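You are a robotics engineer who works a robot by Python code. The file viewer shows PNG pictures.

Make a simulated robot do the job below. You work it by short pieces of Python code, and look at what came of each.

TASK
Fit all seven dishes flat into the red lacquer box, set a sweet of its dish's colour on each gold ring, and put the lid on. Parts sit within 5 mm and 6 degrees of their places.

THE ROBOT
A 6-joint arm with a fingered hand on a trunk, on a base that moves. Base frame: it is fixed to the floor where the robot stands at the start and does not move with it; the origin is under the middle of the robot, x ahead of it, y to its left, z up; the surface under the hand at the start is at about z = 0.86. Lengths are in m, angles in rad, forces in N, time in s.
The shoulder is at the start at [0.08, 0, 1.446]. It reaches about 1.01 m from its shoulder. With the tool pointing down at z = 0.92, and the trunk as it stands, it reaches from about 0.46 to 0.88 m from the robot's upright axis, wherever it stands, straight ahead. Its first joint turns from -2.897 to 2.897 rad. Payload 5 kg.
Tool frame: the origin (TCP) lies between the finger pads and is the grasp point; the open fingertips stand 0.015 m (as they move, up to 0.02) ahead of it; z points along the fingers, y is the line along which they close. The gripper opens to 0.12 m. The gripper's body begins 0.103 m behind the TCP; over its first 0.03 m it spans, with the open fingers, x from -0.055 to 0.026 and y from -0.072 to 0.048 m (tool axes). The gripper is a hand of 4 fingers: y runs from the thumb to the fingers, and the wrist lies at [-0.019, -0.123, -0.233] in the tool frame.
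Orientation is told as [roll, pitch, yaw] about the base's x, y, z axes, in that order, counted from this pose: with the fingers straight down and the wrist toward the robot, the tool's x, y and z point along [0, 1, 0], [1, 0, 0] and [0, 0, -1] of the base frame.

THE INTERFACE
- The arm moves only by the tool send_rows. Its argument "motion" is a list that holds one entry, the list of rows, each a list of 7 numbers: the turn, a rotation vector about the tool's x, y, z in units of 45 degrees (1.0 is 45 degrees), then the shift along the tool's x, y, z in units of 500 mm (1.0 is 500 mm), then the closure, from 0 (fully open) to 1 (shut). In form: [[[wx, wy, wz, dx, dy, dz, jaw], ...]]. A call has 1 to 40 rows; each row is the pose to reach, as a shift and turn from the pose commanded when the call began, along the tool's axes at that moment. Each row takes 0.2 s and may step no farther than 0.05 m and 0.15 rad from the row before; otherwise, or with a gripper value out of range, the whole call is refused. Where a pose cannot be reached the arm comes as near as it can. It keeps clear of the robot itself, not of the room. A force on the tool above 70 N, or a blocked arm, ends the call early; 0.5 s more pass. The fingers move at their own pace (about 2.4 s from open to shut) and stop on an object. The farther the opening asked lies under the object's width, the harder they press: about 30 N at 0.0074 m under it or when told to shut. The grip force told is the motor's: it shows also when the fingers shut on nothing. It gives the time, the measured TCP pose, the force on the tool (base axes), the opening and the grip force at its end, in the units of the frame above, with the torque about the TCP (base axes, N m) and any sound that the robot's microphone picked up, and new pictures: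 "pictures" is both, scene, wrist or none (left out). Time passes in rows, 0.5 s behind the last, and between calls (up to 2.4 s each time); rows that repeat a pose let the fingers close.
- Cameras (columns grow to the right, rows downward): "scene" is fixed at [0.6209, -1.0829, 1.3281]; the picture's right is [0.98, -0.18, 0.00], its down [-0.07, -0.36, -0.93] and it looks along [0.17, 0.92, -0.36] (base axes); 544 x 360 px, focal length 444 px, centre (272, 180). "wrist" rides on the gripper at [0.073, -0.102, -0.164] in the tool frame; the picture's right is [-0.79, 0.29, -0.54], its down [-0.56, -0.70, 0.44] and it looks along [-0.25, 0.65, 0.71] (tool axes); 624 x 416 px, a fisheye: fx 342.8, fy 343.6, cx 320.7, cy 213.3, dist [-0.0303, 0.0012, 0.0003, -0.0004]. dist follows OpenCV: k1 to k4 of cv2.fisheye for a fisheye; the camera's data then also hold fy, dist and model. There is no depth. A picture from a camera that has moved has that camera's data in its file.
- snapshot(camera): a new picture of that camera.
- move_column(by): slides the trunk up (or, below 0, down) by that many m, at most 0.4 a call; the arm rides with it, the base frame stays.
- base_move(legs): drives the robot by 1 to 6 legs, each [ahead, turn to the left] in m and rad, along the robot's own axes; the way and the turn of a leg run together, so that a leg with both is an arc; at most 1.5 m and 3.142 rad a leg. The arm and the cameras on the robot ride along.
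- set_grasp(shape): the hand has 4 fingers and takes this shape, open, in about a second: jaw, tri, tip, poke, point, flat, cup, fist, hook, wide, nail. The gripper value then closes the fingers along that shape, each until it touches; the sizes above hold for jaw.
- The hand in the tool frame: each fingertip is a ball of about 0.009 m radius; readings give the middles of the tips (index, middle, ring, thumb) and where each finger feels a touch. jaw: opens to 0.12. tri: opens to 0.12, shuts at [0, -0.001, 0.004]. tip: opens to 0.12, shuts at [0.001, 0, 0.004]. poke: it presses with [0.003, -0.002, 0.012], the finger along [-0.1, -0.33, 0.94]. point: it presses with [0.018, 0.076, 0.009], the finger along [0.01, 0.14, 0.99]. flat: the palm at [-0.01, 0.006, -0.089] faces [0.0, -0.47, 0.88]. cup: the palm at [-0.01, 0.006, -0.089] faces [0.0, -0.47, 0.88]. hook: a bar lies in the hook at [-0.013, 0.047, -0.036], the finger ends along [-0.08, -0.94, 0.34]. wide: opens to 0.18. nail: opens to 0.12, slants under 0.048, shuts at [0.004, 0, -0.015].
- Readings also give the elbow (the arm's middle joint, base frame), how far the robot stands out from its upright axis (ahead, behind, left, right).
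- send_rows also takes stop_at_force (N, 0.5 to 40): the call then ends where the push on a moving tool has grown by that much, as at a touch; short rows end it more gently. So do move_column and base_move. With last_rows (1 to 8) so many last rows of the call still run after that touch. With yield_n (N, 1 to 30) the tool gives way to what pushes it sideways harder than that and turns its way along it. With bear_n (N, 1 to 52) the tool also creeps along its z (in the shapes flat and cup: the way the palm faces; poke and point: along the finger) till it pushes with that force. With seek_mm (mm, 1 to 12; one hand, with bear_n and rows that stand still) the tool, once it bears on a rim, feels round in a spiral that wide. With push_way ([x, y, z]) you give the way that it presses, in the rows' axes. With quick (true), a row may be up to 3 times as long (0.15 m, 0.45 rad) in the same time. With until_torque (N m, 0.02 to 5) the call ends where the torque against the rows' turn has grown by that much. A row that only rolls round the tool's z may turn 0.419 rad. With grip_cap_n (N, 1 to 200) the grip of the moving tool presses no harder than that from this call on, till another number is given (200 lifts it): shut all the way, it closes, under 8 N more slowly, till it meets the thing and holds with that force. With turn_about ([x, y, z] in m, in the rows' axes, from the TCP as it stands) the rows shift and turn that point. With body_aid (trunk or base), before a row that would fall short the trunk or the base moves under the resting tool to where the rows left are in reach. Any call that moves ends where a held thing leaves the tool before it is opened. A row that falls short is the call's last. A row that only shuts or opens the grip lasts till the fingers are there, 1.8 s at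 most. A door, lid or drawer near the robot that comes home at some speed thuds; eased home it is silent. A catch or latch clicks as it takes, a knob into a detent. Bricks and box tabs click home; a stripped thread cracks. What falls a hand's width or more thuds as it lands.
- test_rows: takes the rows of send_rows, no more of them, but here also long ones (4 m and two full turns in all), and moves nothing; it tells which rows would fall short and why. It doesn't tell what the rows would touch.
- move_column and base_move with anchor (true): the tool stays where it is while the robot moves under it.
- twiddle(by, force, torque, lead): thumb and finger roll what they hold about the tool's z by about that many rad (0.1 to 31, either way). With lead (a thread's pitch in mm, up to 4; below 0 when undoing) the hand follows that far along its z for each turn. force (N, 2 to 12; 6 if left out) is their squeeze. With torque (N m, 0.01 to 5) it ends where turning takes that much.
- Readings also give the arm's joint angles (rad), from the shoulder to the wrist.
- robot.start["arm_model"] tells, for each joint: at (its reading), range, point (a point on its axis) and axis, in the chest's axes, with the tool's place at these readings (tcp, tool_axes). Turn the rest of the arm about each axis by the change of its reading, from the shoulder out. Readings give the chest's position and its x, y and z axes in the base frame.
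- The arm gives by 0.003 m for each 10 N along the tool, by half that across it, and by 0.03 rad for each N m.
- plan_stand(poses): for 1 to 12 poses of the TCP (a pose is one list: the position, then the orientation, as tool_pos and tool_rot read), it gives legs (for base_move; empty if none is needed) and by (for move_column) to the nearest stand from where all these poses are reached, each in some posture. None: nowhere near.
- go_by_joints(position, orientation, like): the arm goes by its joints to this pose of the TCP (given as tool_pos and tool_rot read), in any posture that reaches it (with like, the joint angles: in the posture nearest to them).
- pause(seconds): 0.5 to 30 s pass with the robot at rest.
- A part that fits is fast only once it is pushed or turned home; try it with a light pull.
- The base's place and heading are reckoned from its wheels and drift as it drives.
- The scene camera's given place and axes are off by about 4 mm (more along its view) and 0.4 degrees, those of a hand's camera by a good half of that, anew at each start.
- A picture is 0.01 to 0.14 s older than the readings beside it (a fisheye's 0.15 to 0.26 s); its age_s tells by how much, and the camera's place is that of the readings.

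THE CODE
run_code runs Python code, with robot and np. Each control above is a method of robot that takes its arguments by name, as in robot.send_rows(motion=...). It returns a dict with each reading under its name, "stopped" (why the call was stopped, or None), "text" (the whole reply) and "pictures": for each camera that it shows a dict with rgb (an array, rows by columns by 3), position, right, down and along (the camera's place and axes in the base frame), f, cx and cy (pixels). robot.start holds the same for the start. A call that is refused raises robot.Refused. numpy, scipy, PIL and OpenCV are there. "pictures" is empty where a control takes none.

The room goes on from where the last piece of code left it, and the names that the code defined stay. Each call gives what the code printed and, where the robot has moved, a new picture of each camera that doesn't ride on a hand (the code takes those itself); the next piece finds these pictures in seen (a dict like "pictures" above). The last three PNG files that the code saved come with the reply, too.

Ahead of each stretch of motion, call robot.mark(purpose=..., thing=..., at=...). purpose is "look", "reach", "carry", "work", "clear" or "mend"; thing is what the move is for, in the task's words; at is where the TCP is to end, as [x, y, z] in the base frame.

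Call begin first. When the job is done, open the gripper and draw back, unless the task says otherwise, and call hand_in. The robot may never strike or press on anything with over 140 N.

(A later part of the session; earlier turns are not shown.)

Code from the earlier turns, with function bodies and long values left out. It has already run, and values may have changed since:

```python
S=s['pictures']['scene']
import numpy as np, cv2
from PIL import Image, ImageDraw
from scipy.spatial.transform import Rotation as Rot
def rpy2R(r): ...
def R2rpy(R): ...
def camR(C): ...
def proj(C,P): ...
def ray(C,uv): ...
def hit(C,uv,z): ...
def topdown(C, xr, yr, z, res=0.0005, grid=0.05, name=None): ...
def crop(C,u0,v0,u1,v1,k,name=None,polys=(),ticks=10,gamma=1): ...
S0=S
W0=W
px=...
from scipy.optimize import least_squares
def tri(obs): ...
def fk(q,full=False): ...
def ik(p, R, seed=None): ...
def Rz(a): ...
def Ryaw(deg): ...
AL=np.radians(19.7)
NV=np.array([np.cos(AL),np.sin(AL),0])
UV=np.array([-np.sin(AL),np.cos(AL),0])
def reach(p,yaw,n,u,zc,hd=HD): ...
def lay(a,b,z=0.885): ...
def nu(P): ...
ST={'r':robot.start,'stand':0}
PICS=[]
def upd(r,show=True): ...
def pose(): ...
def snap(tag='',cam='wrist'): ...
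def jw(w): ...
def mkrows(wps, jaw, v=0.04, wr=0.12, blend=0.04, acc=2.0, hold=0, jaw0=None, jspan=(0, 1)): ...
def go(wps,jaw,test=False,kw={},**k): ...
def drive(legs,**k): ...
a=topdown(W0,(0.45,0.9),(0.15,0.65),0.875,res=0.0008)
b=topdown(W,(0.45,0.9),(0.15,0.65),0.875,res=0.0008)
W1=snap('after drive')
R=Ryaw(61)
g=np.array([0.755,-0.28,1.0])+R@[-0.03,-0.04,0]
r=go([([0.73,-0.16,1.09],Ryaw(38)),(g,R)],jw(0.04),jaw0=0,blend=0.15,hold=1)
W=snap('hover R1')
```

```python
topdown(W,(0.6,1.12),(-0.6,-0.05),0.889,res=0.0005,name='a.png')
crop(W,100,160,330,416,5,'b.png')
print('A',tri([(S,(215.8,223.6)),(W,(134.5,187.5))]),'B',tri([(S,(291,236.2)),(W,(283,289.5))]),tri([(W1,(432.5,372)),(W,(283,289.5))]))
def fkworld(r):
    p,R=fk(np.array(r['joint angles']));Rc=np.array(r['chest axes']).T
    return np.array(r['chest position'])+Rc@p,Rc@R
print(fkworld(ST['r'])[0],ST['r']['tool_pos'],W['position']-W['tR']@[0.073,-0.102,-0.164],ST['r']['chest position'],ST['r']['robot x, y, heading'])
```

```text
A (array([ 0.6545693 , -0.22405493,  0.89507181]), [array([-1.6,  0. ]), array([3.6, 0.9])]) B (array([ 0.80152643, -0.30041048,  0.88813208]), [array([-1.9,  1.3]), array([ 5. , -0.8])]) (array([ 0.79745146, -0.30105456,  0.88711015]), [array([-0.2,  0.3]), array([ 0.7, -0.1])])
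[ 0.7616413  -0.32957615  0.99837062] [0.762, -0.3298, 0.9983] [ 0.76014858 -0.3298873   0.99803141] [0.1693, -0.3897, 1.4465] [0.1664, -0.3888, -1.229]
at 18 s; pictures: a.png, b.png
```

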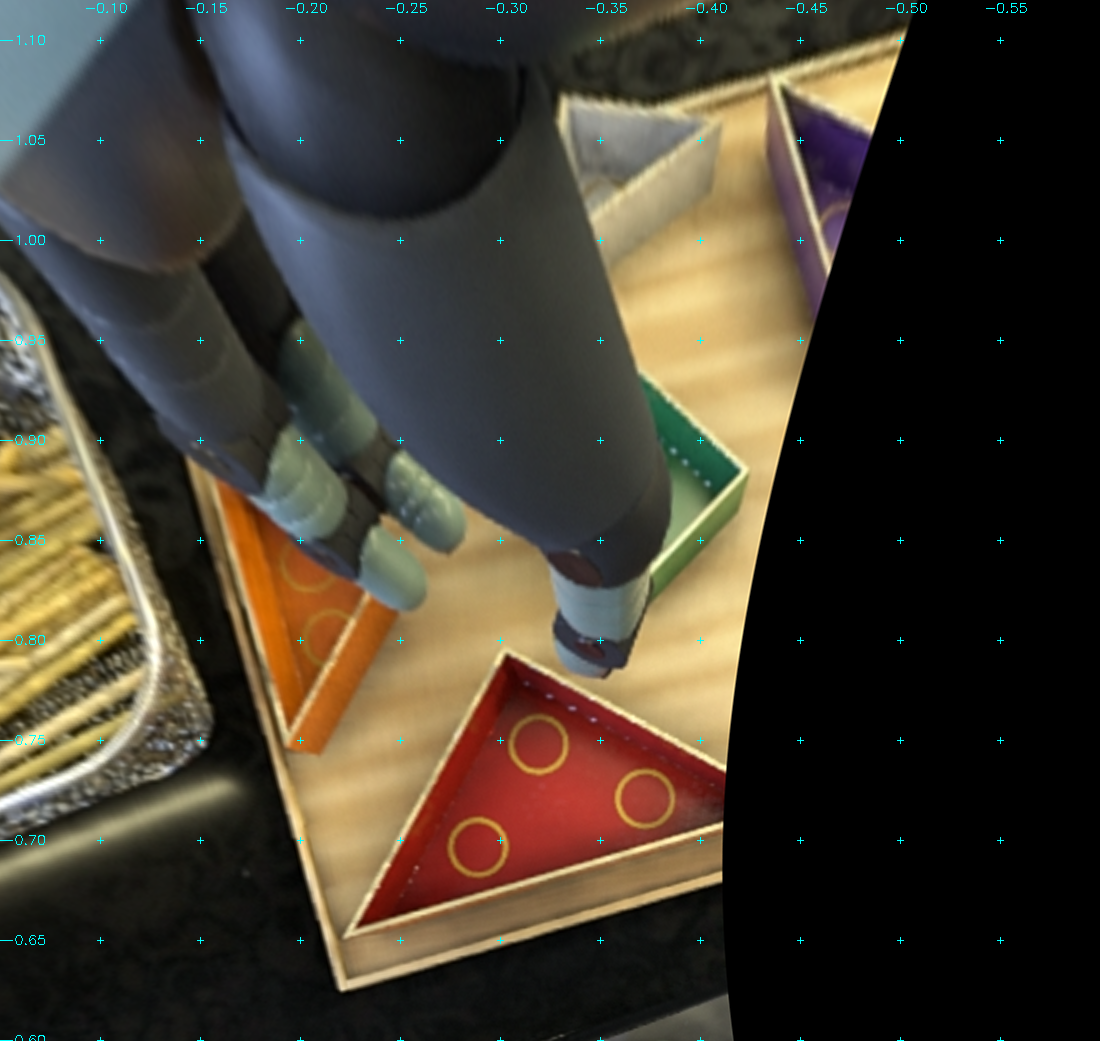

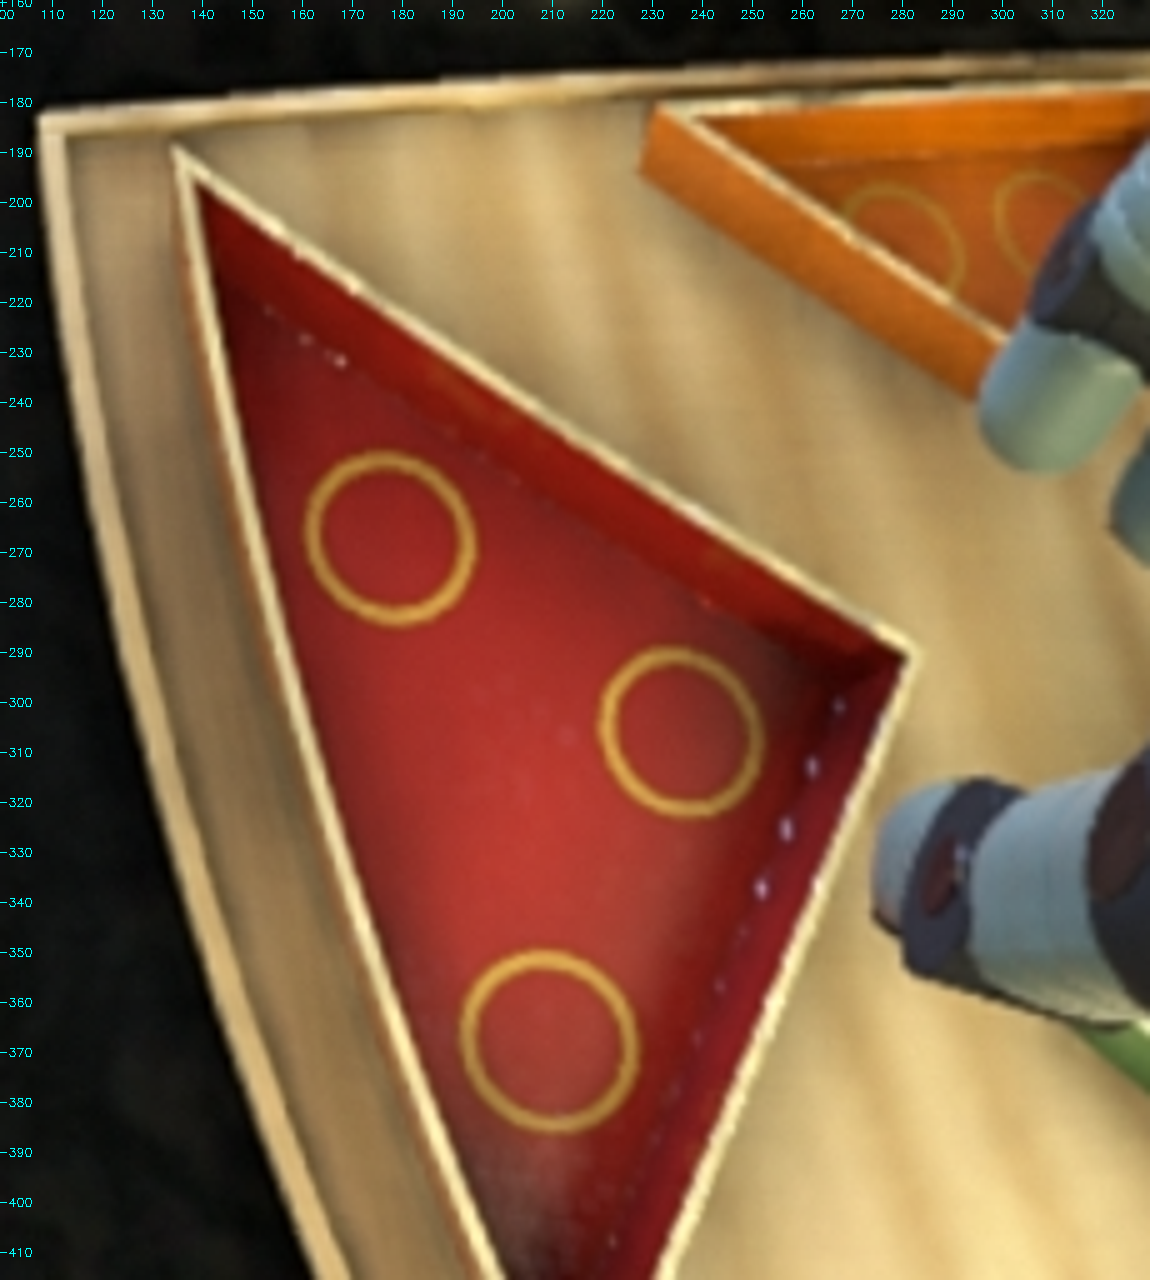

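```python
from scipy.ndimage import map_coordinates
from scipy.special import erf
def inset(V,d):
    V=np.array(V,float);n=len(V);out=[]
    for i in range(n):
        a=V[i]-V[i-1];b=V[(i+1)%n]-V[i];a/=np.linalg.norm(a);b/=np.linalg.norm(b)
        na=np.array([-a[1],a[0]]);nb=np.array([-b[1],b[0]])
        out.append(V[i]+d*(na+nb)/(1+na@nb))
    return np.array(out)
LAY=dict(A=[(0,0),(2,2),(0,4)],B=[(0,4),(2,2),(4,4)],M=[(2,0),(4,0),(4,2)],Q=[(2,2),(3,1),(4,2),(3,3)],S1=[(4,4),(3,3),(4,2)],S2=[(2,2),(1,1),(3,1)],P=[(0,0),(2,0),(3,1),(1,1)])
G=dict(L=0.24,d=0.001,t=0.0025,H=0.022)
def outline(k,ins=0,g=None):
    g=g or G;V=np.array(LAY[k],float);V=(V-V.mean(0))*g['L']/4
    return inset(V,g['d']+ins)
def Tm(x):  # x,y,z,yaw,(rx,ry)
    R=Rz(x[3])
    if len(x)>4: R=Rot.from_rotvec([x[4],x[5],0]).as_matrix()@R
    return np.array(x[:3]),R
def polyseg(V,z,t,step=0.008,margin=0.009,skip=()):
    out=[]
    for i in range(len(V)):
        if i in skip: continue
        a,b=V[i],V[(i+1)%len(V)];l=np.linalg.norm(b-a);e=(b-a)/l
        for s in np.linspace(margin,l-margin,max(2,int((l-2*margin)/step)+1)):
            out.append((np.r_[a+e*s,z],np.r_[e,0],np.array([e[1],-e[0],0]),t,step,i))
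    return out
def ringseg(c,r,z,t=0.002,n=14):
    return [(np.array([c[0]+r*np.cos(a),c[1]+r*np.sin(a),z]),np.array([-np.sin(a),np.cos(a),0]),np.array([np.cos(a),np.sin(a),0]),t,0.003,-1) for a in np.arange(n)*2*np.pi/n]
HANDPOLY=np.array([(624,225),(560,178),(520,165),(470,135),(430,122),(400,128),(345,160),(300,215),(292,250),(318,280),(325,305),(275,312),(268,345),(300,365),(350,375),(400,350),(460,305),(490,370),(540,416),(624,416)])
def detect(C,segs,p,R,rng=0.002,mask=None,mincon=25):
    img=C['rgb'].astype(float);H_,W_=img.shape[:2];obs=[]
    for k,(c,e,n,t,ln,ei) in enumerate(segs):
        P=p+R@c;E=R@e;N=R@n;uv=proj(C,P)
        if not(4<uv[0]<W_-5 and 4<uv[1]<H_-5): continue
        if mask is not None and mask(uv,P): continue
        de=proj(C,P+E*1e-3)-uv;dn=proj(C,P+N*1e-3)-uv
        ppm=abs(de[0]*dn[1]-de[1]*dn[0])/np.linalg.norm(de)*1e3
        sig=0.65/ppm;half=t/2+2.2*sig+0.0003
        s=np.arange(-rng-half,rng+half,0.0002);al=np.linspace(-ln/2,ln/2,7)
        U=proj(C,P+s[:,None,None]*N+al[None,:,None]*E)
        if U[...,0].min()<0 or U[...,1].min()<0 or U[...,0].max()>W_-1 or U[...,1].max()>H_-1: continue
        pr=np.stack([map_coordinates(img[...,j],[U[...,1],U[...,0]],order=1).mean(1) for j in range(3)],1)
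        best=None
        for cs in np.arange(-rng,rng+1e-9,0.0001):
            m=abs(s-cs)<=half;x=s[m]-cs
            a=0.5*(1-erf((x+t/2)/sig/1.414));b=0.5*(1+erf((x-t/2)/sig/1.414));A=np.stack([a,1-a-b,b],1)
            co=np.linalg.lstsq(A,pr[m],rcond=None)[0];res=np.mean((A@co-pr[m])**2)
            c1=(co[1]-co[0])[:2].mean();c2=(co[1]-co[2])[:2].mean()
            con=max(c1,c2)
            if min(c1,c2)<0.05*con or con<mincon: continue
            sc=(res+4)/(c1+c2)**2
            if best is None or sc<best[0]: best=(sc,cs)
        if best is None or abs(best[1])>rng-0.00015: continue
        obs.append((k,proj(C,P+N*best[1]),ppm,best[0]))
    return obs
def resid(C,segs,obs,p,R):
    if not obs: return np.zeros(0)
    uv=np.array([o[1] for o in obs]);d=ray(C,uv)@R;o_=R.T@(C['position']-p)
    c=np.array([segs[o[0]][0] for o in obs]);n=np.array([segs[o[0]][2] for o in obs])
    X=o_+d*((c[:,2]-o_[2])/d[:,2])[:,None]
    return ((X-c)*n).sum(1)*np.array([o[2] for o in obs])
hm=lambda uv,P: cv2.pointPolygonTest(HANDPOLY.astype(np.float32),(float(uv[0]),float(uv[1])),False)>=0
def dishsegs(k,g=None): g=g or G; return polyseg(outline(k,g['t']/2,g),0,g['t'],margin=0.011)
def out3(k,x,ins=0,z=0):
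    p,R=Tm(x);V=outline(k,ins);return p+np.c_[V,np.full(len(V),z)]@R.T
def initpose(k,P):
    # P: world vertices in the order of LAY[k]
    V=outline(k);P=np.array(P);a=V-V.mean(0);b=P[:,:2]-P[:,:2].mean(0)
    th=np.arctan2((a[:,0]*b[:,1]-a[:,1]*b[:,0]).sum(),(a*b).sum())
    c=P[:,:2].mean(0)-Rz(th)[:2,:2]@V.mean(0);return np.array([c[0],c[1],P[:,2].mean(),th])
def fit(C,segs,x,free,rngs=(0.004,0.002,0.0015),mask=hm,prior=None,verbose=True,mincon=25):
    x=np.array(x,float)
    for rng in rngs:
        obs=detect(C,segs,*Tm(x),rng,mask if C.get('model') else None,mincon)
        def f(y):
            xx=x.copy();xx[free]=y;r=resid(C,segs,obs,*Tm(xx))
            return r if prior is None else np.r_[r,prior(xx)]
        r=least_squares(f,x[free],loss='soft_l1',f_scale=0.3,x_scale=0.001);x[free]=r.x
    if verbose:
        rr=resid(C,segs,obs,*Tm(x));ed=np.array([segs[o[0]][5] for o in obs]);pp=np.array([o[2] for o in obs])
        print(np.round(x[:3],4),np.round(np.degrees(x[3:]),2),'n',len(obs),'mad px %.2f'%np.median(abs(rr)),'edges mm',{int(e):(int((ed==e).sum()),round(float(np.median(rr[ed==e]/pp[ed==e])*1e3),2)) for e in np.unique(ed)})
    return x,obs
order=dict(A=('red',[2,1,0]),M=('orange',[0,2,1]),Q=('green',[3,2,1,0]),S1=('w1',[0,2,1]),S2=('w2',[1,0,2]),P=('purple',[3,2,1,0]))
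XS={};OS={}
for k,(nm,o) in order.items():
    x=initpose(k,hit(S0,np.array(px[nm])[o],0.889));print(k,end=' ')
    XS[k],OS[k]=fit(S0,dishsegs(k),x,[0,1,3],rngs=(0.004,0.003))
def f(y):
    g=dict(G,L=y[0],d=y[1]);return np.concatenate([resid(S0,[s for s in segsfix(k,g)],OS[k],*Tm([y[2+3*i],y[3+3*i],0.889,y[4+3*i]])) for i,k in enumerate(XS)])
def segsfix(k,g):
    base=dishsegs(k);V=outline(k,g['t']/2,g)
    return [(np.r_[V[s[5]],0],)+s[1:] for s in base]
r_=least_squares(f,np.r_[0.24,0.001,np.concatenate([XS[k][[0,1,3]] for k in XS])],loss='soft_l1',f_scale=0.3,x_scale=0.001);print('L,d',r_.x[:2])
x=XS['A']+[-0.006,-0.002,0,0]
xw,ow=fit(W,dishsegs('A'),x,[0,1,3]);xw2,ow=fit(W,dishsegs('A'),xw,[0,1,2,3],rngs=(0.0015,))
```

```text
A [ 0.7309 -0.3179  0.889 ] [16.1] n 62 mad px 0.15 edges mm {0: (18, 0.3), 1: (18, 0.79), 2: (26, 0.24)}
M [ 0.844  -0.1894  0.889 ] [-28.7] n 42 mad px 0.08 edges mm {0: (12, 0.38), 1: (12, 0.06), 2: (18, 0.52)}
Q [ 0.8931 -0.3594  0.889 ] [91.32] n 32 mad px 0.05 edges mm {0: (8, 0.11), 1: (8, 0.24), 2: (8, 0.14), 3: (8, 0.19)}
S1 [ 0.7905 -0.5303  0.889 ] [16.21] n 25 mad px 0.17 edges mm {0: (7, 0.23), 1: (7, 0.41), 2: (11, 0.31)}
S2 [ 1.0522 -0.3491  0.889 ] [-52.81] n 25 mad px 0.17 edges mm {0: (7, -0.34), 1: (11, -0.18), 2: (7, 0.1)}
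P [ 1.0175 -0.4807  0.889 ] [16.03] n 40 mad px 0.07 edges mm {0: (12, 0.17), 1: (8, 0.12), 2: (12, 0.13), 3: (8, 0.14)}
L,d [0.24090831 0.00089109]
[ 0.6959 -0.3719  0.889 ] [16.25] n 9 mad px 0.10 edges mm {0: (7, 0.0), 1: (2, 0.02)}
[ 0.573  -0.4052  1.1619] [16.03] n 9 mad px 0.00 edges mm {0: (7, 0.0), 1: (2, -0.0)}
at 18 s; pictures: none, as the robot has not moved
```

```python
x=XS['A']+[-0.0095,-0.007,0,0]
xw,ow=fit(W,dishsegs('A'),x,[0,1,3]);xw2,ow=fit(W,dishsegs('A'),xw,[0,1,2,3],rngs=(0.0015,))
crop(W,100,160,330,416,5,'b.png',polys=[out3('A',xw),out3('A',xw,0.0025)])
# rings
p,R=Tm(xw)
for z in (-0.018,-0.02):
    print(z,[np.round(R.T@(hit(W,np.array(uv),0.889+z)-p),4) for uv in [(177.8,267.3),(235.7,306),(209.4,367.7)]])
print(outline('A'))
print('tray corner',hit(W,np.array([107.5,183]),0.872))
```

```text
[ 0.7218 -0.3238  0.889 ] [16.29] n 54 mad px 0.17 edges mm {0: (14, 0.19), 1: (18, 0.14), 2: (22, 0.15)}
[ 0.7216 -0.3241  0.89  ] [16.29] n 54 mad px 0.05 edges mm {0: (14, -0.01), 1: (18, -0.0), 2: (22, 0.01)}
-0.018 [array([-0.0095,  0.0454, -0.018 ]), array([ 0.0338, -0.0005, -0.018 ]), array([-0.0097, -0.0467, -0.018 ])]
-0.02 [array([-0.0089,  0.046 , -0.02  ]), array([ 0.0346, -0.0003, -0.02  ]), array([-0.0092, -0.0468, -0.02  ])]
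[[-0.039      -0.11758579]
 [ 0.07858579  0.        ]
 [-0.039       0.11758579]]
tray corner [ 0.62361927 -0.2102156   0.872     ]
at 18 s; pictures: b.png
```

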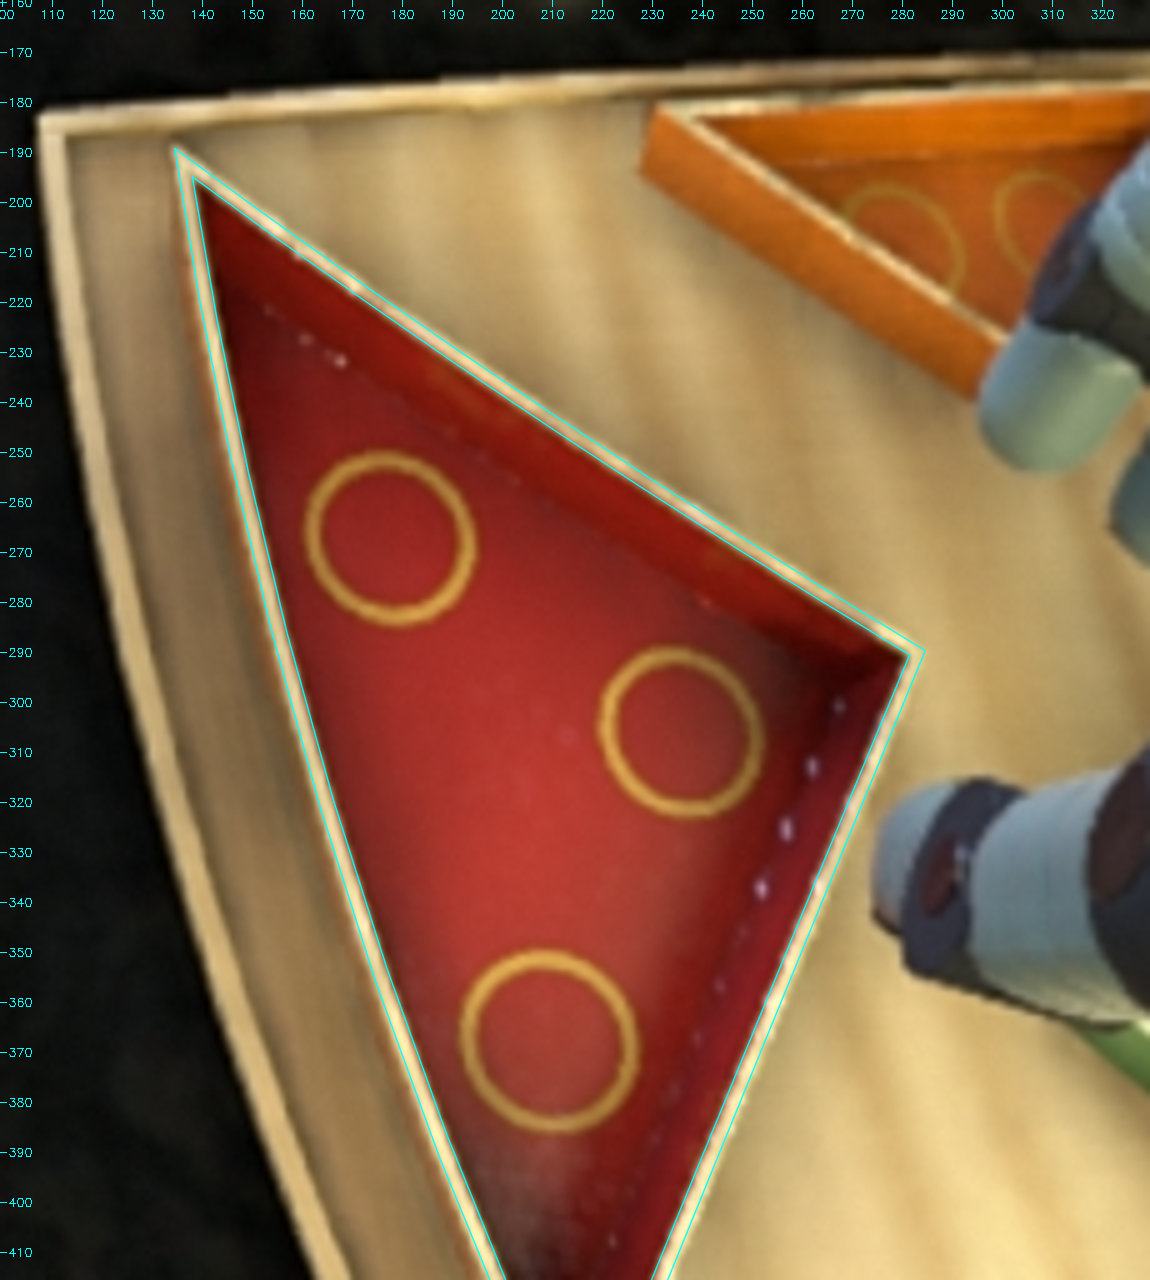

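```python
def grasp_of(k,x,edge,s,side):
    # side 'T': thumb inside ; 'F': fingers inside. s: metres from the edge's first vertex
    p,R=Tm(x[:4]);V=outline(k,G['t']/2);a,b=V[edge],V[(edge+1)%len(V)];e=(b-a)/np.linalg.norm(b-a)
    n=R@[e[1],-e[0],0];P=p+R@np.r_[a+e*s,0]
    if side=='F': n=-n
    return P,np.degrees(np.arctan2(n[1],n[0]))
P,yaw=grasp_of('A',xw,1,0.055,'T');print(P,yaw)
r=go([([P[0],P[1],0.955],Ryaw(yaw)),([P[0],P[1],0.92],Ryaw(yaw))],jw(0.026),jaw0=jw(0.04),v=0.03,hold=1);print(r['fingertips'])
W=snap('low R1');print(W['tR'].T@(W['position']-W['tp']),fkworld(r)[0])
x3,o3=fit(W,dishsegs('A'),xw,[0,1,3]);x4,o4=fit(W,dishsegs('A'),xw,[0,1,2,3])
crop(W,0,0,624,416,2,'b.png',polys=[out3('A',x4)],ticks=50)
```

```text
[ 0.74732838 -0.2758539   0.889     ] 61.29266247654429
t 19.7 stop None pos [0.7472, -0.2791, 0.9206] rpy [ 0.2  0.  61.4] F [0.0, 0.3, 0.2] T [0.01, -0.01, 0.04] w 0.0249 gf 0.0
  | joints allow a turn about the tool's z of: [2.618, -1.571]
[[0.0108, 0.0226, 0.0052], [-0.0118, 0.0221, 0.0041], [-0.0329, -0.0073, -0.0651], [0.0002, -0.0222, 0.0044]]
pic 3 low R1
[ 0.07238208 -0.10225928 -0.1653836 ] [ 0.74879401 -0.27827132  0.92282858]
[ 0.7233 -0.324   0.889 ] [16.22] n 28 mad px 0.05 edges mm {1: (13, 0.06), 2: (15, 0.0)}
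[ 0.723  -0.3255  0.8917] [16.21] n 31 mad px 0.06 edges mm {0: (3, 0.03), 1: (13, -0.0), 2: (15, -0.01)}
at 20 s; pictures: scene, b.png
```

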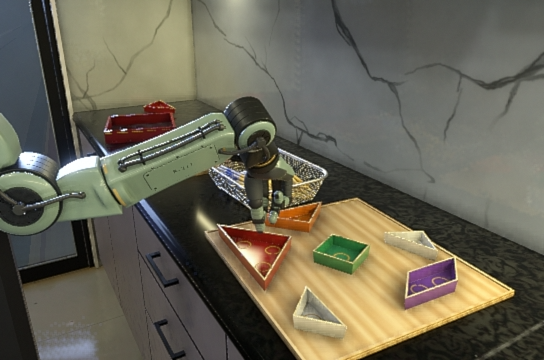

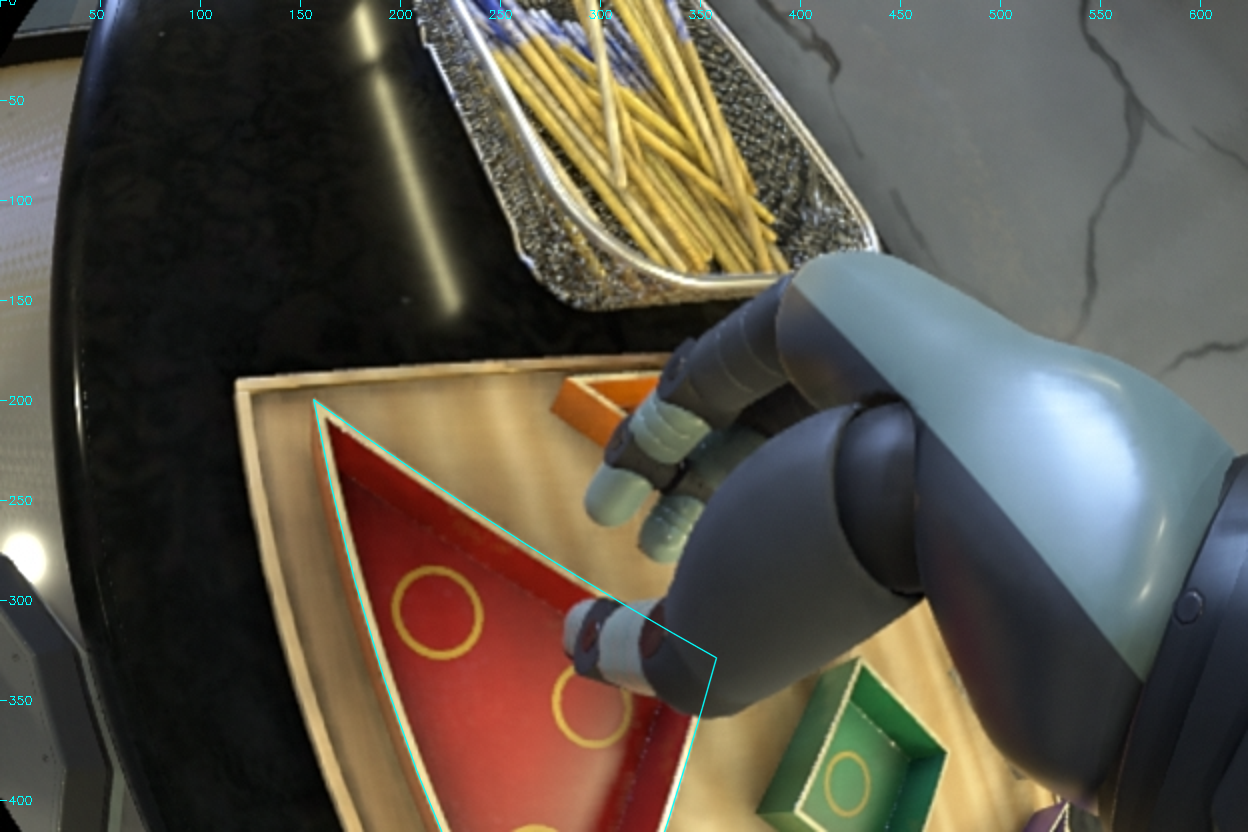

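```python
MT=np.mean([C['tR'].T@(C['position']-C['tp']) for C in PICS]+[[0.073,-0.102,-0.164]]*4,0)
MR=Rot.from_matrix([C['tR'].T@camR(C).T for C in PICS]).mean().as_matrix()
print(MT,[np.round(np.degrees(Rot.from_matrix(C['tR'].T@camR(C).T@MR.T).as_rotvec()),2) for C in PICS])
ST['cmd']=None
def meas(r):
    p=np.array(r['tool_pos']);R=rpy2R(r['tool_rot']);return p,R
def blendpose(a,b,w):
    return a[0]+(b[0]-a[0])*w, Rot.from_rotvec(Rot.from_matrix(b[1]@a[1].T).as_rotvec()*w).as_matrix()@a[1]
def pose():
    return ST['cmd'] if ST['cmd'] is not None else meas(ST['r'])
def snap(tag='',cam='wrist'):
    C=dict(robot.snapshot(camera=cam)['pictures'][cam])
    if cam=='wrist':
        Rc=Rot.from_matrix(camR(C).T).as_matrix()@MR.T;pc=C['position']-Rc@MT
        C['raw']=(pc,Rc);C['meas']=meas(ST['r'])
        if ST.get('snapped') is not ST['r']:
            ST['cmd']=blendpose(pose(),(pc,Rc),ST.get('gain',0.5)*0.8);ST['snapped']=ST['r']
        p,R=pose();C['position']=p+R@MT;M=(R@MR).T;C['right'],C['down'],C['along']=M
        C.update(tp=p,tR=R)
    C.update(tag=tag,stand=ST['stand'],tips=np.array(ST['r']['fingertips']));PICS.append(C);print('pic',len(PICS)-1,tag);return C
def go(wps,jaw,test=False,kw={},**k):
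    rows=mkrows(wps,jaw,**k)
    if test:
        print(len(rows),robot.test_rows(motion=[rows])['text']);return
    ST['jaw']=jaw;p0,_=pose()
    r=upd(robot.send_rows(motion=[rows],**kw))
    tgt=(np.array(wps[-1][0],float),wps[-1][1]);m=meas(r)
    if r['stopped'] or 'bear_n' in kw or 'yield_n' in kw or np.linalg.norm(m[0]-tgt[0])>0.006: ST['cmd']=m;ST['gain']=0.6
    else:
        g=0.6 if np.linalg.norm(tgt[0]-p0)>0.15 else 0.3
        ST['cmd']=blendpose(tgt,m,g);ST['gain']=g
    return r
def grip(jaw,n=1,**kw):
    ST['jaw']=jaw;r=upd(robot.send_rows(motion=[[[0,0,0,0,0,0,jaw]]*n],**kw));print('tips',r['fingertips']);return r
def drive(legs,**k):
    r=upd(robot.base_move(legs=legs,**k));ST['stand']+=1;ST['cmd']=None;ST['gain']=0.62
    x,y,h=r['robot x, y, heading'];print('base n,u,head',np.round(nu([x,y,0])[:2],4),round(np.degrees(h-AL),2),'q',r['joint angles']);return r
def column(by,**k):
    r=upd(robot.move_column(by=by,**k));ST['cmd']=None;ST['gain']=0.62;print('chest',r['chest position'],'q',r['joint angles']);return r
P,yaw=grasp_of('A',x3,1,0.055,'T')
r=go([([P[0],P[1],0.8875],Ryaw(yaw))],jw(0.026),v=0.01,kw=dict(stop_at_force=4))
if not r['stopped']:
    grip(1.0,2)
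    W=snap('gripped R1');xg,og=fit(W,dishsegs('A'),x3,[0,1,3])
    robot.mark(purpose='carry',thing='large red dish',at=[0.463,0.757,0.885])
    p,R=pose();r=go([(p+[0,0,0.04],R)],1.0,v=0.015,hold=1);print(r['fingertips'])
    W2=snap('lifted R1')
    Image.fromarray(np.hstack([crop(W,100,100,450,416,2),crop(W2,100,100,450,416,2)])).save('b.png')
    S=snap('lifted',cam='scene');crop(S,195,170,360,310,7,'a.png')
```

```text
[ 0.07297738 -0.10227084 -0.16415094] [array([-0.1 ,  0.  , -0.08]), array([-0.03, -0.01,  0.08]), array([ 0.07,  0.  , -0.02]), array([0.05, 0.  , 0.01])]
t 21.5 stop None pos [0.749, -0.2734, 0.8869] rpy [ 0.2  0.1 61.4] F [-0.3, 0.1, 0.4] T [-0.03, 0.01, 0.03] w 0.025 gf 0.0
  | touch: [-, -, -, [0.0051, -0.0273, 0.0155]]
  | joints allow a turn about the tool's z of: [3.142, -1.396]
t 23.4 stop None pos [0.7485, -0.2738, 0.8864] rpy [ 0.2  0.  61.4] F [0.7, -1.0, -0.4] T [0.04, 0.01, 0.03] w 0.0026 gf 29.8
  | mean force: [0.02, -0.1, 0.19]
  | touch: [[0.0102, 0.001, 0.0036], [-0.0138, 0.0001, 0.003], -, [-0.0009, -0.002, 0.0028]]
  | joints allow a turn about the tool's z of: [3.142, -1.396]
tips [[0.0102, 0.007, 0.0039], [-0.0135, 0.0074, 0.0027], [-0.0329, -0.0077, -0.0712], [-0.0011, -0.0085, 0.0015]]
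pic 4 gripped R1
[ 0.7238 -0.3238  0.889 ] [16.21] n 26 mad px 0.05 edges mm {1: (12, 0.03), 2: (14, 0.01)}
t 24.9 stop None pos [0.7497, -0.2751, 0.9293] rpy [-0.1  0.1 61.3] F [-0.1, -0.4, -2.1] T [0.09, -0.04, -0.04] w 0.0017 gf 29.9
  | touch: [[0.0095, 0.0005, 0.0049], [-0.0144, 0.0, 0.004], -, [-0.0007, -0.002, 0.0022]]
  | joints allow a turn about the tool's z of: [2.618, -1.745]
[[0.0084, 0.0069, 0.0038], [-0.0144, 0.0061, 0.0026], [-0.0334, -0.0047, -0.0777], [-0.0011, -0.0101, 0.0022]]
pic 5 lifted R1
pic 6 lifted
at 25 s; pictures: scene, b.png, a.png
```

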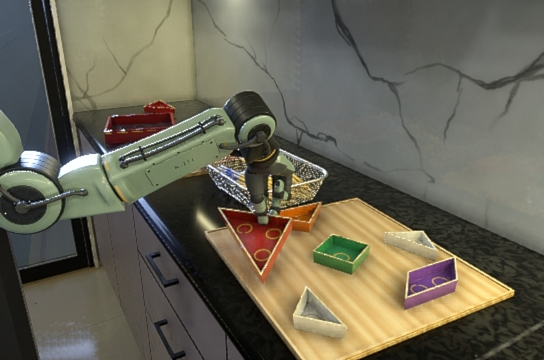

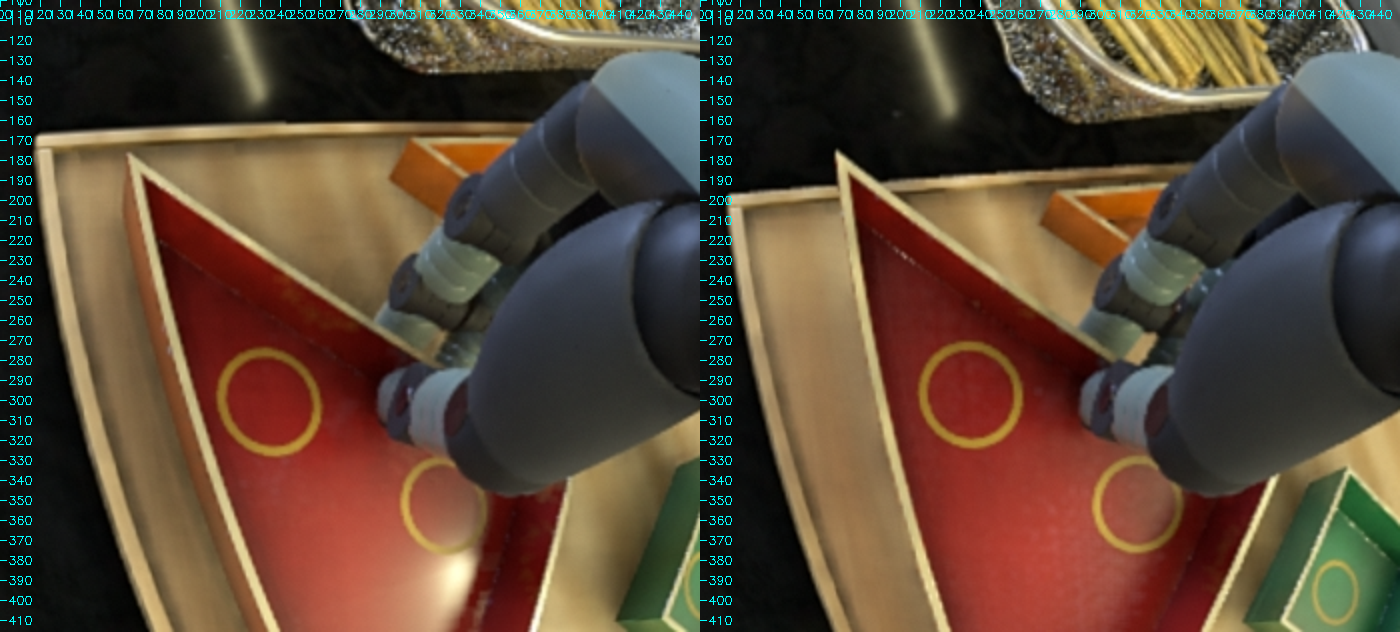

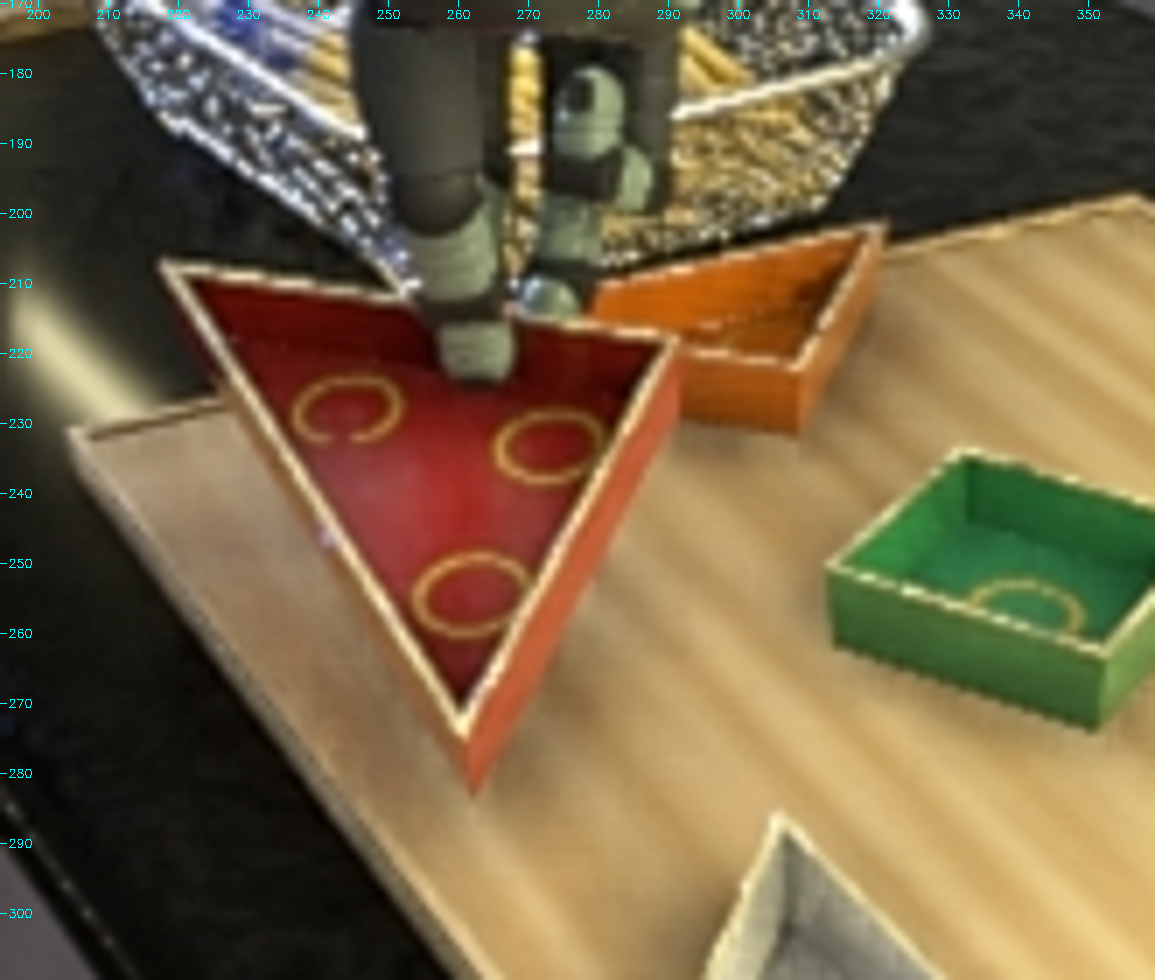

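```python
RINGS=dict(A=[(-0.009,0.0464),(0.0346,0),(-0.009,-0.0464)])
G['rr']=0.0147;G['D']=0.019
def allsegs(k):
    s=dishsegs(k)
    for c in RINGS.get(k,[]): s+=ringseg(c,G['rr'],-G['D'])
    return s
# refine ring geometry on the flat dish
dat=[]
for i,x in ((2,xw),(3,x3),(4,xg)):
    C=PICS[i];sg=allsegs('A');dat.append((C,x,detect(C,sg,*Tm(x),0.003,hm)))
def f(y):
    global RINGS
    RINGS['A']=[(y[0],y[1]),(y[2],0),(y[0],-y[1])];G['rr']=y[3];G['D']=y[4];sg=allsegs('A')
    return np.concatenate([resid(C,sg,o,*Tm([y[5+4*j],y[6+4*j],y[7+4*j],y[8+4*j]])) for j,(C,x,o) in enumerate(dat)])
r_=least_squares(f,np.r_[-0.009,0.0464,0.0346,0.0147,0.019,xw,x3,xg],loss='soft_l1',f_scale=0.3,x_scale=0.001);print(np.round(r_.x,4),np.median(abs(f(r_.x))))
xg=r_.x[-4:]
def inhand(C,x):
    p,R=Tm(x);return C['tR'].T@(p-C['tp']),C['tR'].T@R
def fromhand(C,h):
    p=C['tp']+C['tR']@h[0];R=C['tR']@h[1]
    z=R[:,2];ax=np.cross([0,0,1],z);s=np.linalg.norm(ax);rv=ax/max(s,1e-9)*np.arcsin(s)
    Ry=Rot.from_rotvec(rv).as_matrix().T@R
    return np.r_[p,np.arctan2(Ry[1,0],Ry[0,0]),rv[:2]]
h0=inhand(PICS[4],xg);x=fromhand(W2,h0)
# initial guess: tilted about the tool x
Rt=Rot.from_rotvec([-np.radians(7),0,0]).as_matrix();x=fromhand(W2,(Rt@h0[0],Rt@h0[1]))
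xl,ol=fit(W2,allsegs('A'),x,[0,1,2,3,4,5],rngs=(0.005,0.004,0.002,0.0015))
h1=inhand(W2,xl);print('in hand',h0[0],h1[0],np.degrees(Rot.from_matrix(h1[1]@h0[1].T).as_rotvec()))
print(out3('A',xl))
xs=xl+np.r_[XS['A'][:2]-xg[:2],0,0,0,0]
xs,_=fit(S,allsegs('A'),xs,[0,1,2,3,4,5],rngs=(0.005,0.004,0.003))
crop(W2,100,100,450,416,3,'b.png',polys=[out3('A',xl)],ticks=50)
```

```text
[-0.0084  0.0467  0.0357  0.0146  0.0219  0.7215 -0.3241  0.8901  0.2841
  0.7231 -0.3254  0.8916  0.2831  0.7236 -0.3253  0.8913  0.2824] 0.08022796058611817
[ 0.7221 -0.3259  0.9218] [13.3   8.8  -7.09] n 45 mad px 0.03 edges mm {-1: (17, -0.0), 0: (4, 0.01), 1: (10, -0.0), 2: (14, -0.0)}
in hand [-0.00198238 -0.05633123 -0.00410424] [-0.0004049  -0.0576384   0.00661647] [-11.23264042  -1.6295672    2.89187633]
[[ 0.71248039 -0.44773667  0.90167206]
 [ 0.79786407 -0.30875195  0.93400946]
 [ 0.65663983 -0.22104758  0.9299485 ]]
[ 0.7289 -0.324   0.9234] [13.34  9.02 -7.57] n 97 mad px 0.07 edges mm {-1: (38, 0.03), 0: (18, -0.0), 1: (15, -0.35), 2: (26, -0.04)}
at 25 s; pictures: b.png
```

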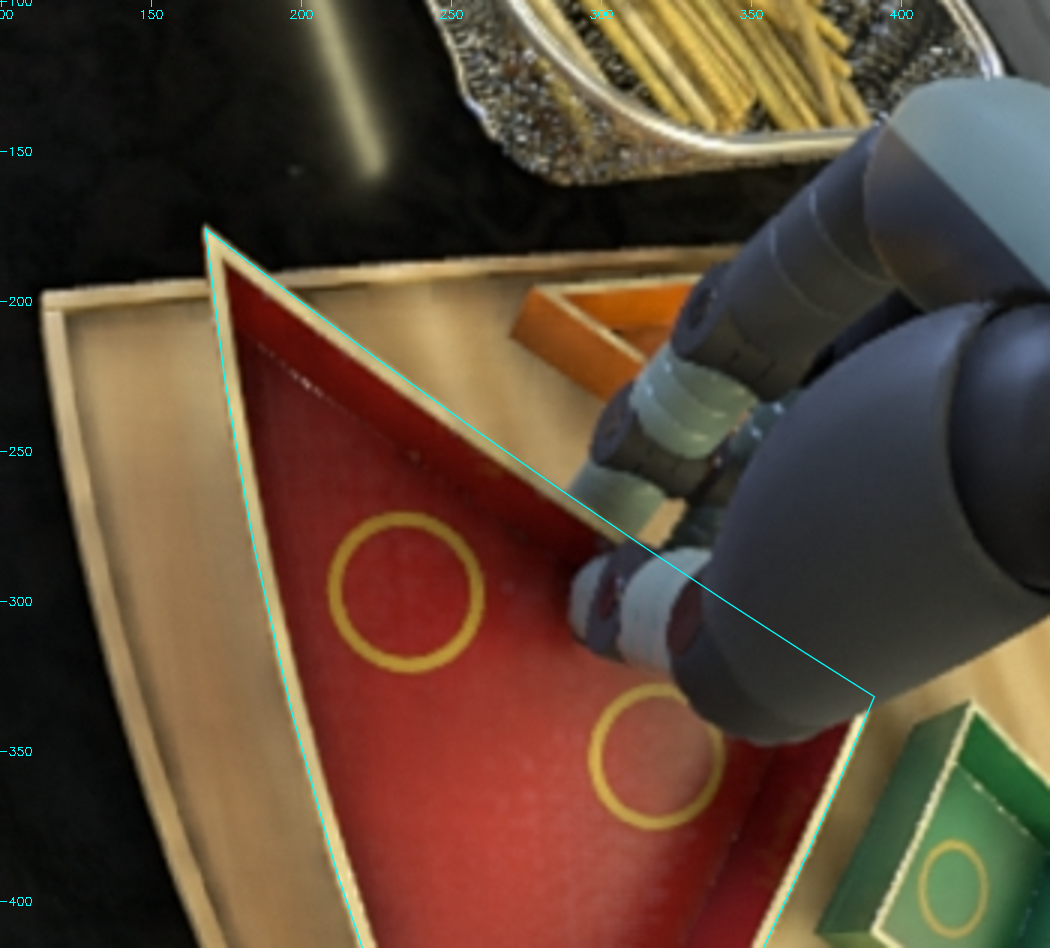

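```python
G['H']=0.0245
print('base edge',nu(hit(PICS[2],np.array([(58,355.),(52,340)]),0.15)),'handle',nu(hit(PICS[2],np.array([(36,180.)]),0.77)),'counter edge',nu(hit(PICS[2],np.array([(41,180.),(50,60),(80,400)]),0.85)))
BOX=np.array([0.416,0.713,0.906,np.radians(3)])
def slot(k,box=None,z=None):
    box=BOX if box is None else box
    th=box[3]-np.pi/2;c=(np.array(LAY[k],float).mean(0)-2)*G['L']/4
    P=box[:2]+Rz(th)[:2,:2]@c
    return np.array([P[0],P[1],0.889 if z is None else z,th])
def toolfor(x,h):
    p,R=Tm(x);Rt=R@h[1].T;return p-Rt@h[0],Rt
def after_legs(legs):
    x,y,h=ST['r']['robot x, y, heading']
    p=np.array([x,y,0.]);h0=h;p0=p.copy()
    for s,a in legs:
        ch=s if abs(a)<1e-6 else 2*s/a*np.sin(a/2)
        p=p+ch*np.array([np.cos(h+a/2),np.sin(h+a/2),0]);h+=a
    return p0,h0,p,h
def before_legs(tgt,legs):
    p0,h0,p1,h1=after_legs(legs);Q=Rz(h0-h1)
    return p0+Q@(tgt[0]-p1),Q@tgt[1]
def leg_to(n,u):
    x,y,h=ST['r']['robot x, y, heading'];d=NV*n+UV*u-[x,y,0];d=Rz(-h)@d
    a=2*np.arctan(d[1]/d[0]);ch=np.hypot(d[0],d[1])*np.sign(d[0])
    return [[float(ch if abs(a)<1e-6 else ch*(a/2)/np.sin(a/2)),float(a)]]
legs=leg_to(0.045,0.64);print(legs)
tgt=toolfor(slot('A',z=1.03),h1);pre=before_legs(tgt,legs);print(tgt[0],pre[0],np.degrees(R2rpy(pre[1])))
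p,R=pose()
mid=blendpose((p,R),pre,0.15);mid=(np.r_[mid[0][:2],1.01],mid[1])
go([mid,pre],1.0,test=True)
```

```text
base edge [[ 0.3254784  -0.47265073  0.15      ]
 [ 0.32058076 -0.42900269  0.15      ]] handle [[ 0.42932628 -0.32681303  0.77      ]] counter edge [[ 0.44537549 -0.3794118   0.85      ]
 [ 0.44972394 -0.19555613  0.85      ]
 [ 0.43768233 -0.58750995  0.85      ]]
[[-1.0623602375950334, -0.03246266264214636]]
[0.45699678 0.75679686 1.02532838] [ 0.79192513 -0.22932691  1.02532838] [  2.04388984  11.17697351 -36.92561307]
17 every row is in reach
fingertips at the last pose, as now bent (base frame): [[0.802, -0.224, 1.02], [0.787, -0.242, 1.021], [0.777, -0.262, 1.102], [0.782, -0.223, 1.025]]
at 25 s; pictures: scene
```

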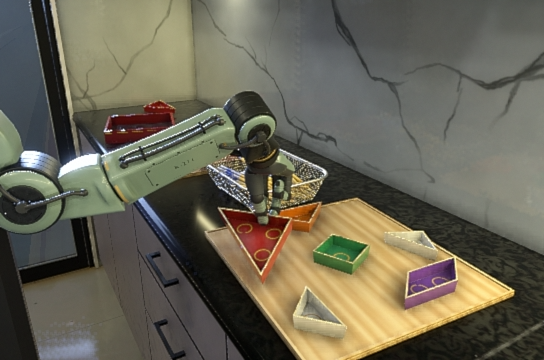

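```python
legs=leg_to(0.055,0.63);pre=before_legs(tgt,legs)
r=go([mid,pre],1.0,wr=0.13)
r=drive(legs)
W=snap('A over box');x=fromhand(W,h1)
xl,ol=fit(W,allsegs('A'),x,[0,1,2,3,4,5],rngs=(0.005,0.003,0.0015))
h2=inhand(W,xl);print('in hand',h2[0],np.degrees(Rot.from_matrix(h2[1]@h0[1].T).as_rotvec()))
crop(W,0,0,624,416,2,'b.png',polys=[out3('A',xl)],ticks=50)
topdown(W,(0.2,0.75),(0.5,1.3),0.906,res=0.0006,name='a.png')
```

```text
t 28.5 stop None pos [0.7747, -0.2093, 1.0259] rpy [  1.8  10.9 -36.2] F [-0.4, 0.3, -1.7] T [-0.07, -0.12, 0.01] w 0.0014 gf 30.3
  | touch: [[0.0119, -0.0009, 0.0047], [-0.0191, -0.0013, 0.0058], -, [-0.0033, -0.0049, 0.0019]]
  | joints allow a turn about the tool's z of: [0.349, -2.793]
t 34.6 stop None pos [0.4469, 0.7702, 1.0254] rpy [  2.1  10.9 -38.7] F [-0.5, -0.4, -1.9] T [-0.01, -0.11, 0.0] w 0.0001 gf 30.2
  | touch: [[0.0118, -0.0015, 0.004], [-0.0091, 0.001, 0.0048], -, [0.0024, -0.0044, 0.0024]]
base n,u,head [0.0502 0.6413] -92.41 q [-1.731, 0.604, 0.0, 1.513, -0.417, -1.862, 0.976]
pic 7 A over box
[0.396  0.7992 1.0258] [-76.32  -0.39  -6.18] n 42 mad px 0.10 edges mm {-1: (14, -0.08), 0: (4, -0.06), 1: (11, 0.03), 2: (13, 0.02)}
in hand [-0.0095233  -0.05714571  0.01082724] [-16.07293683   0.5686145   -8.12815041]
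at 35 s; pictures: scene, b.png, a.png
```

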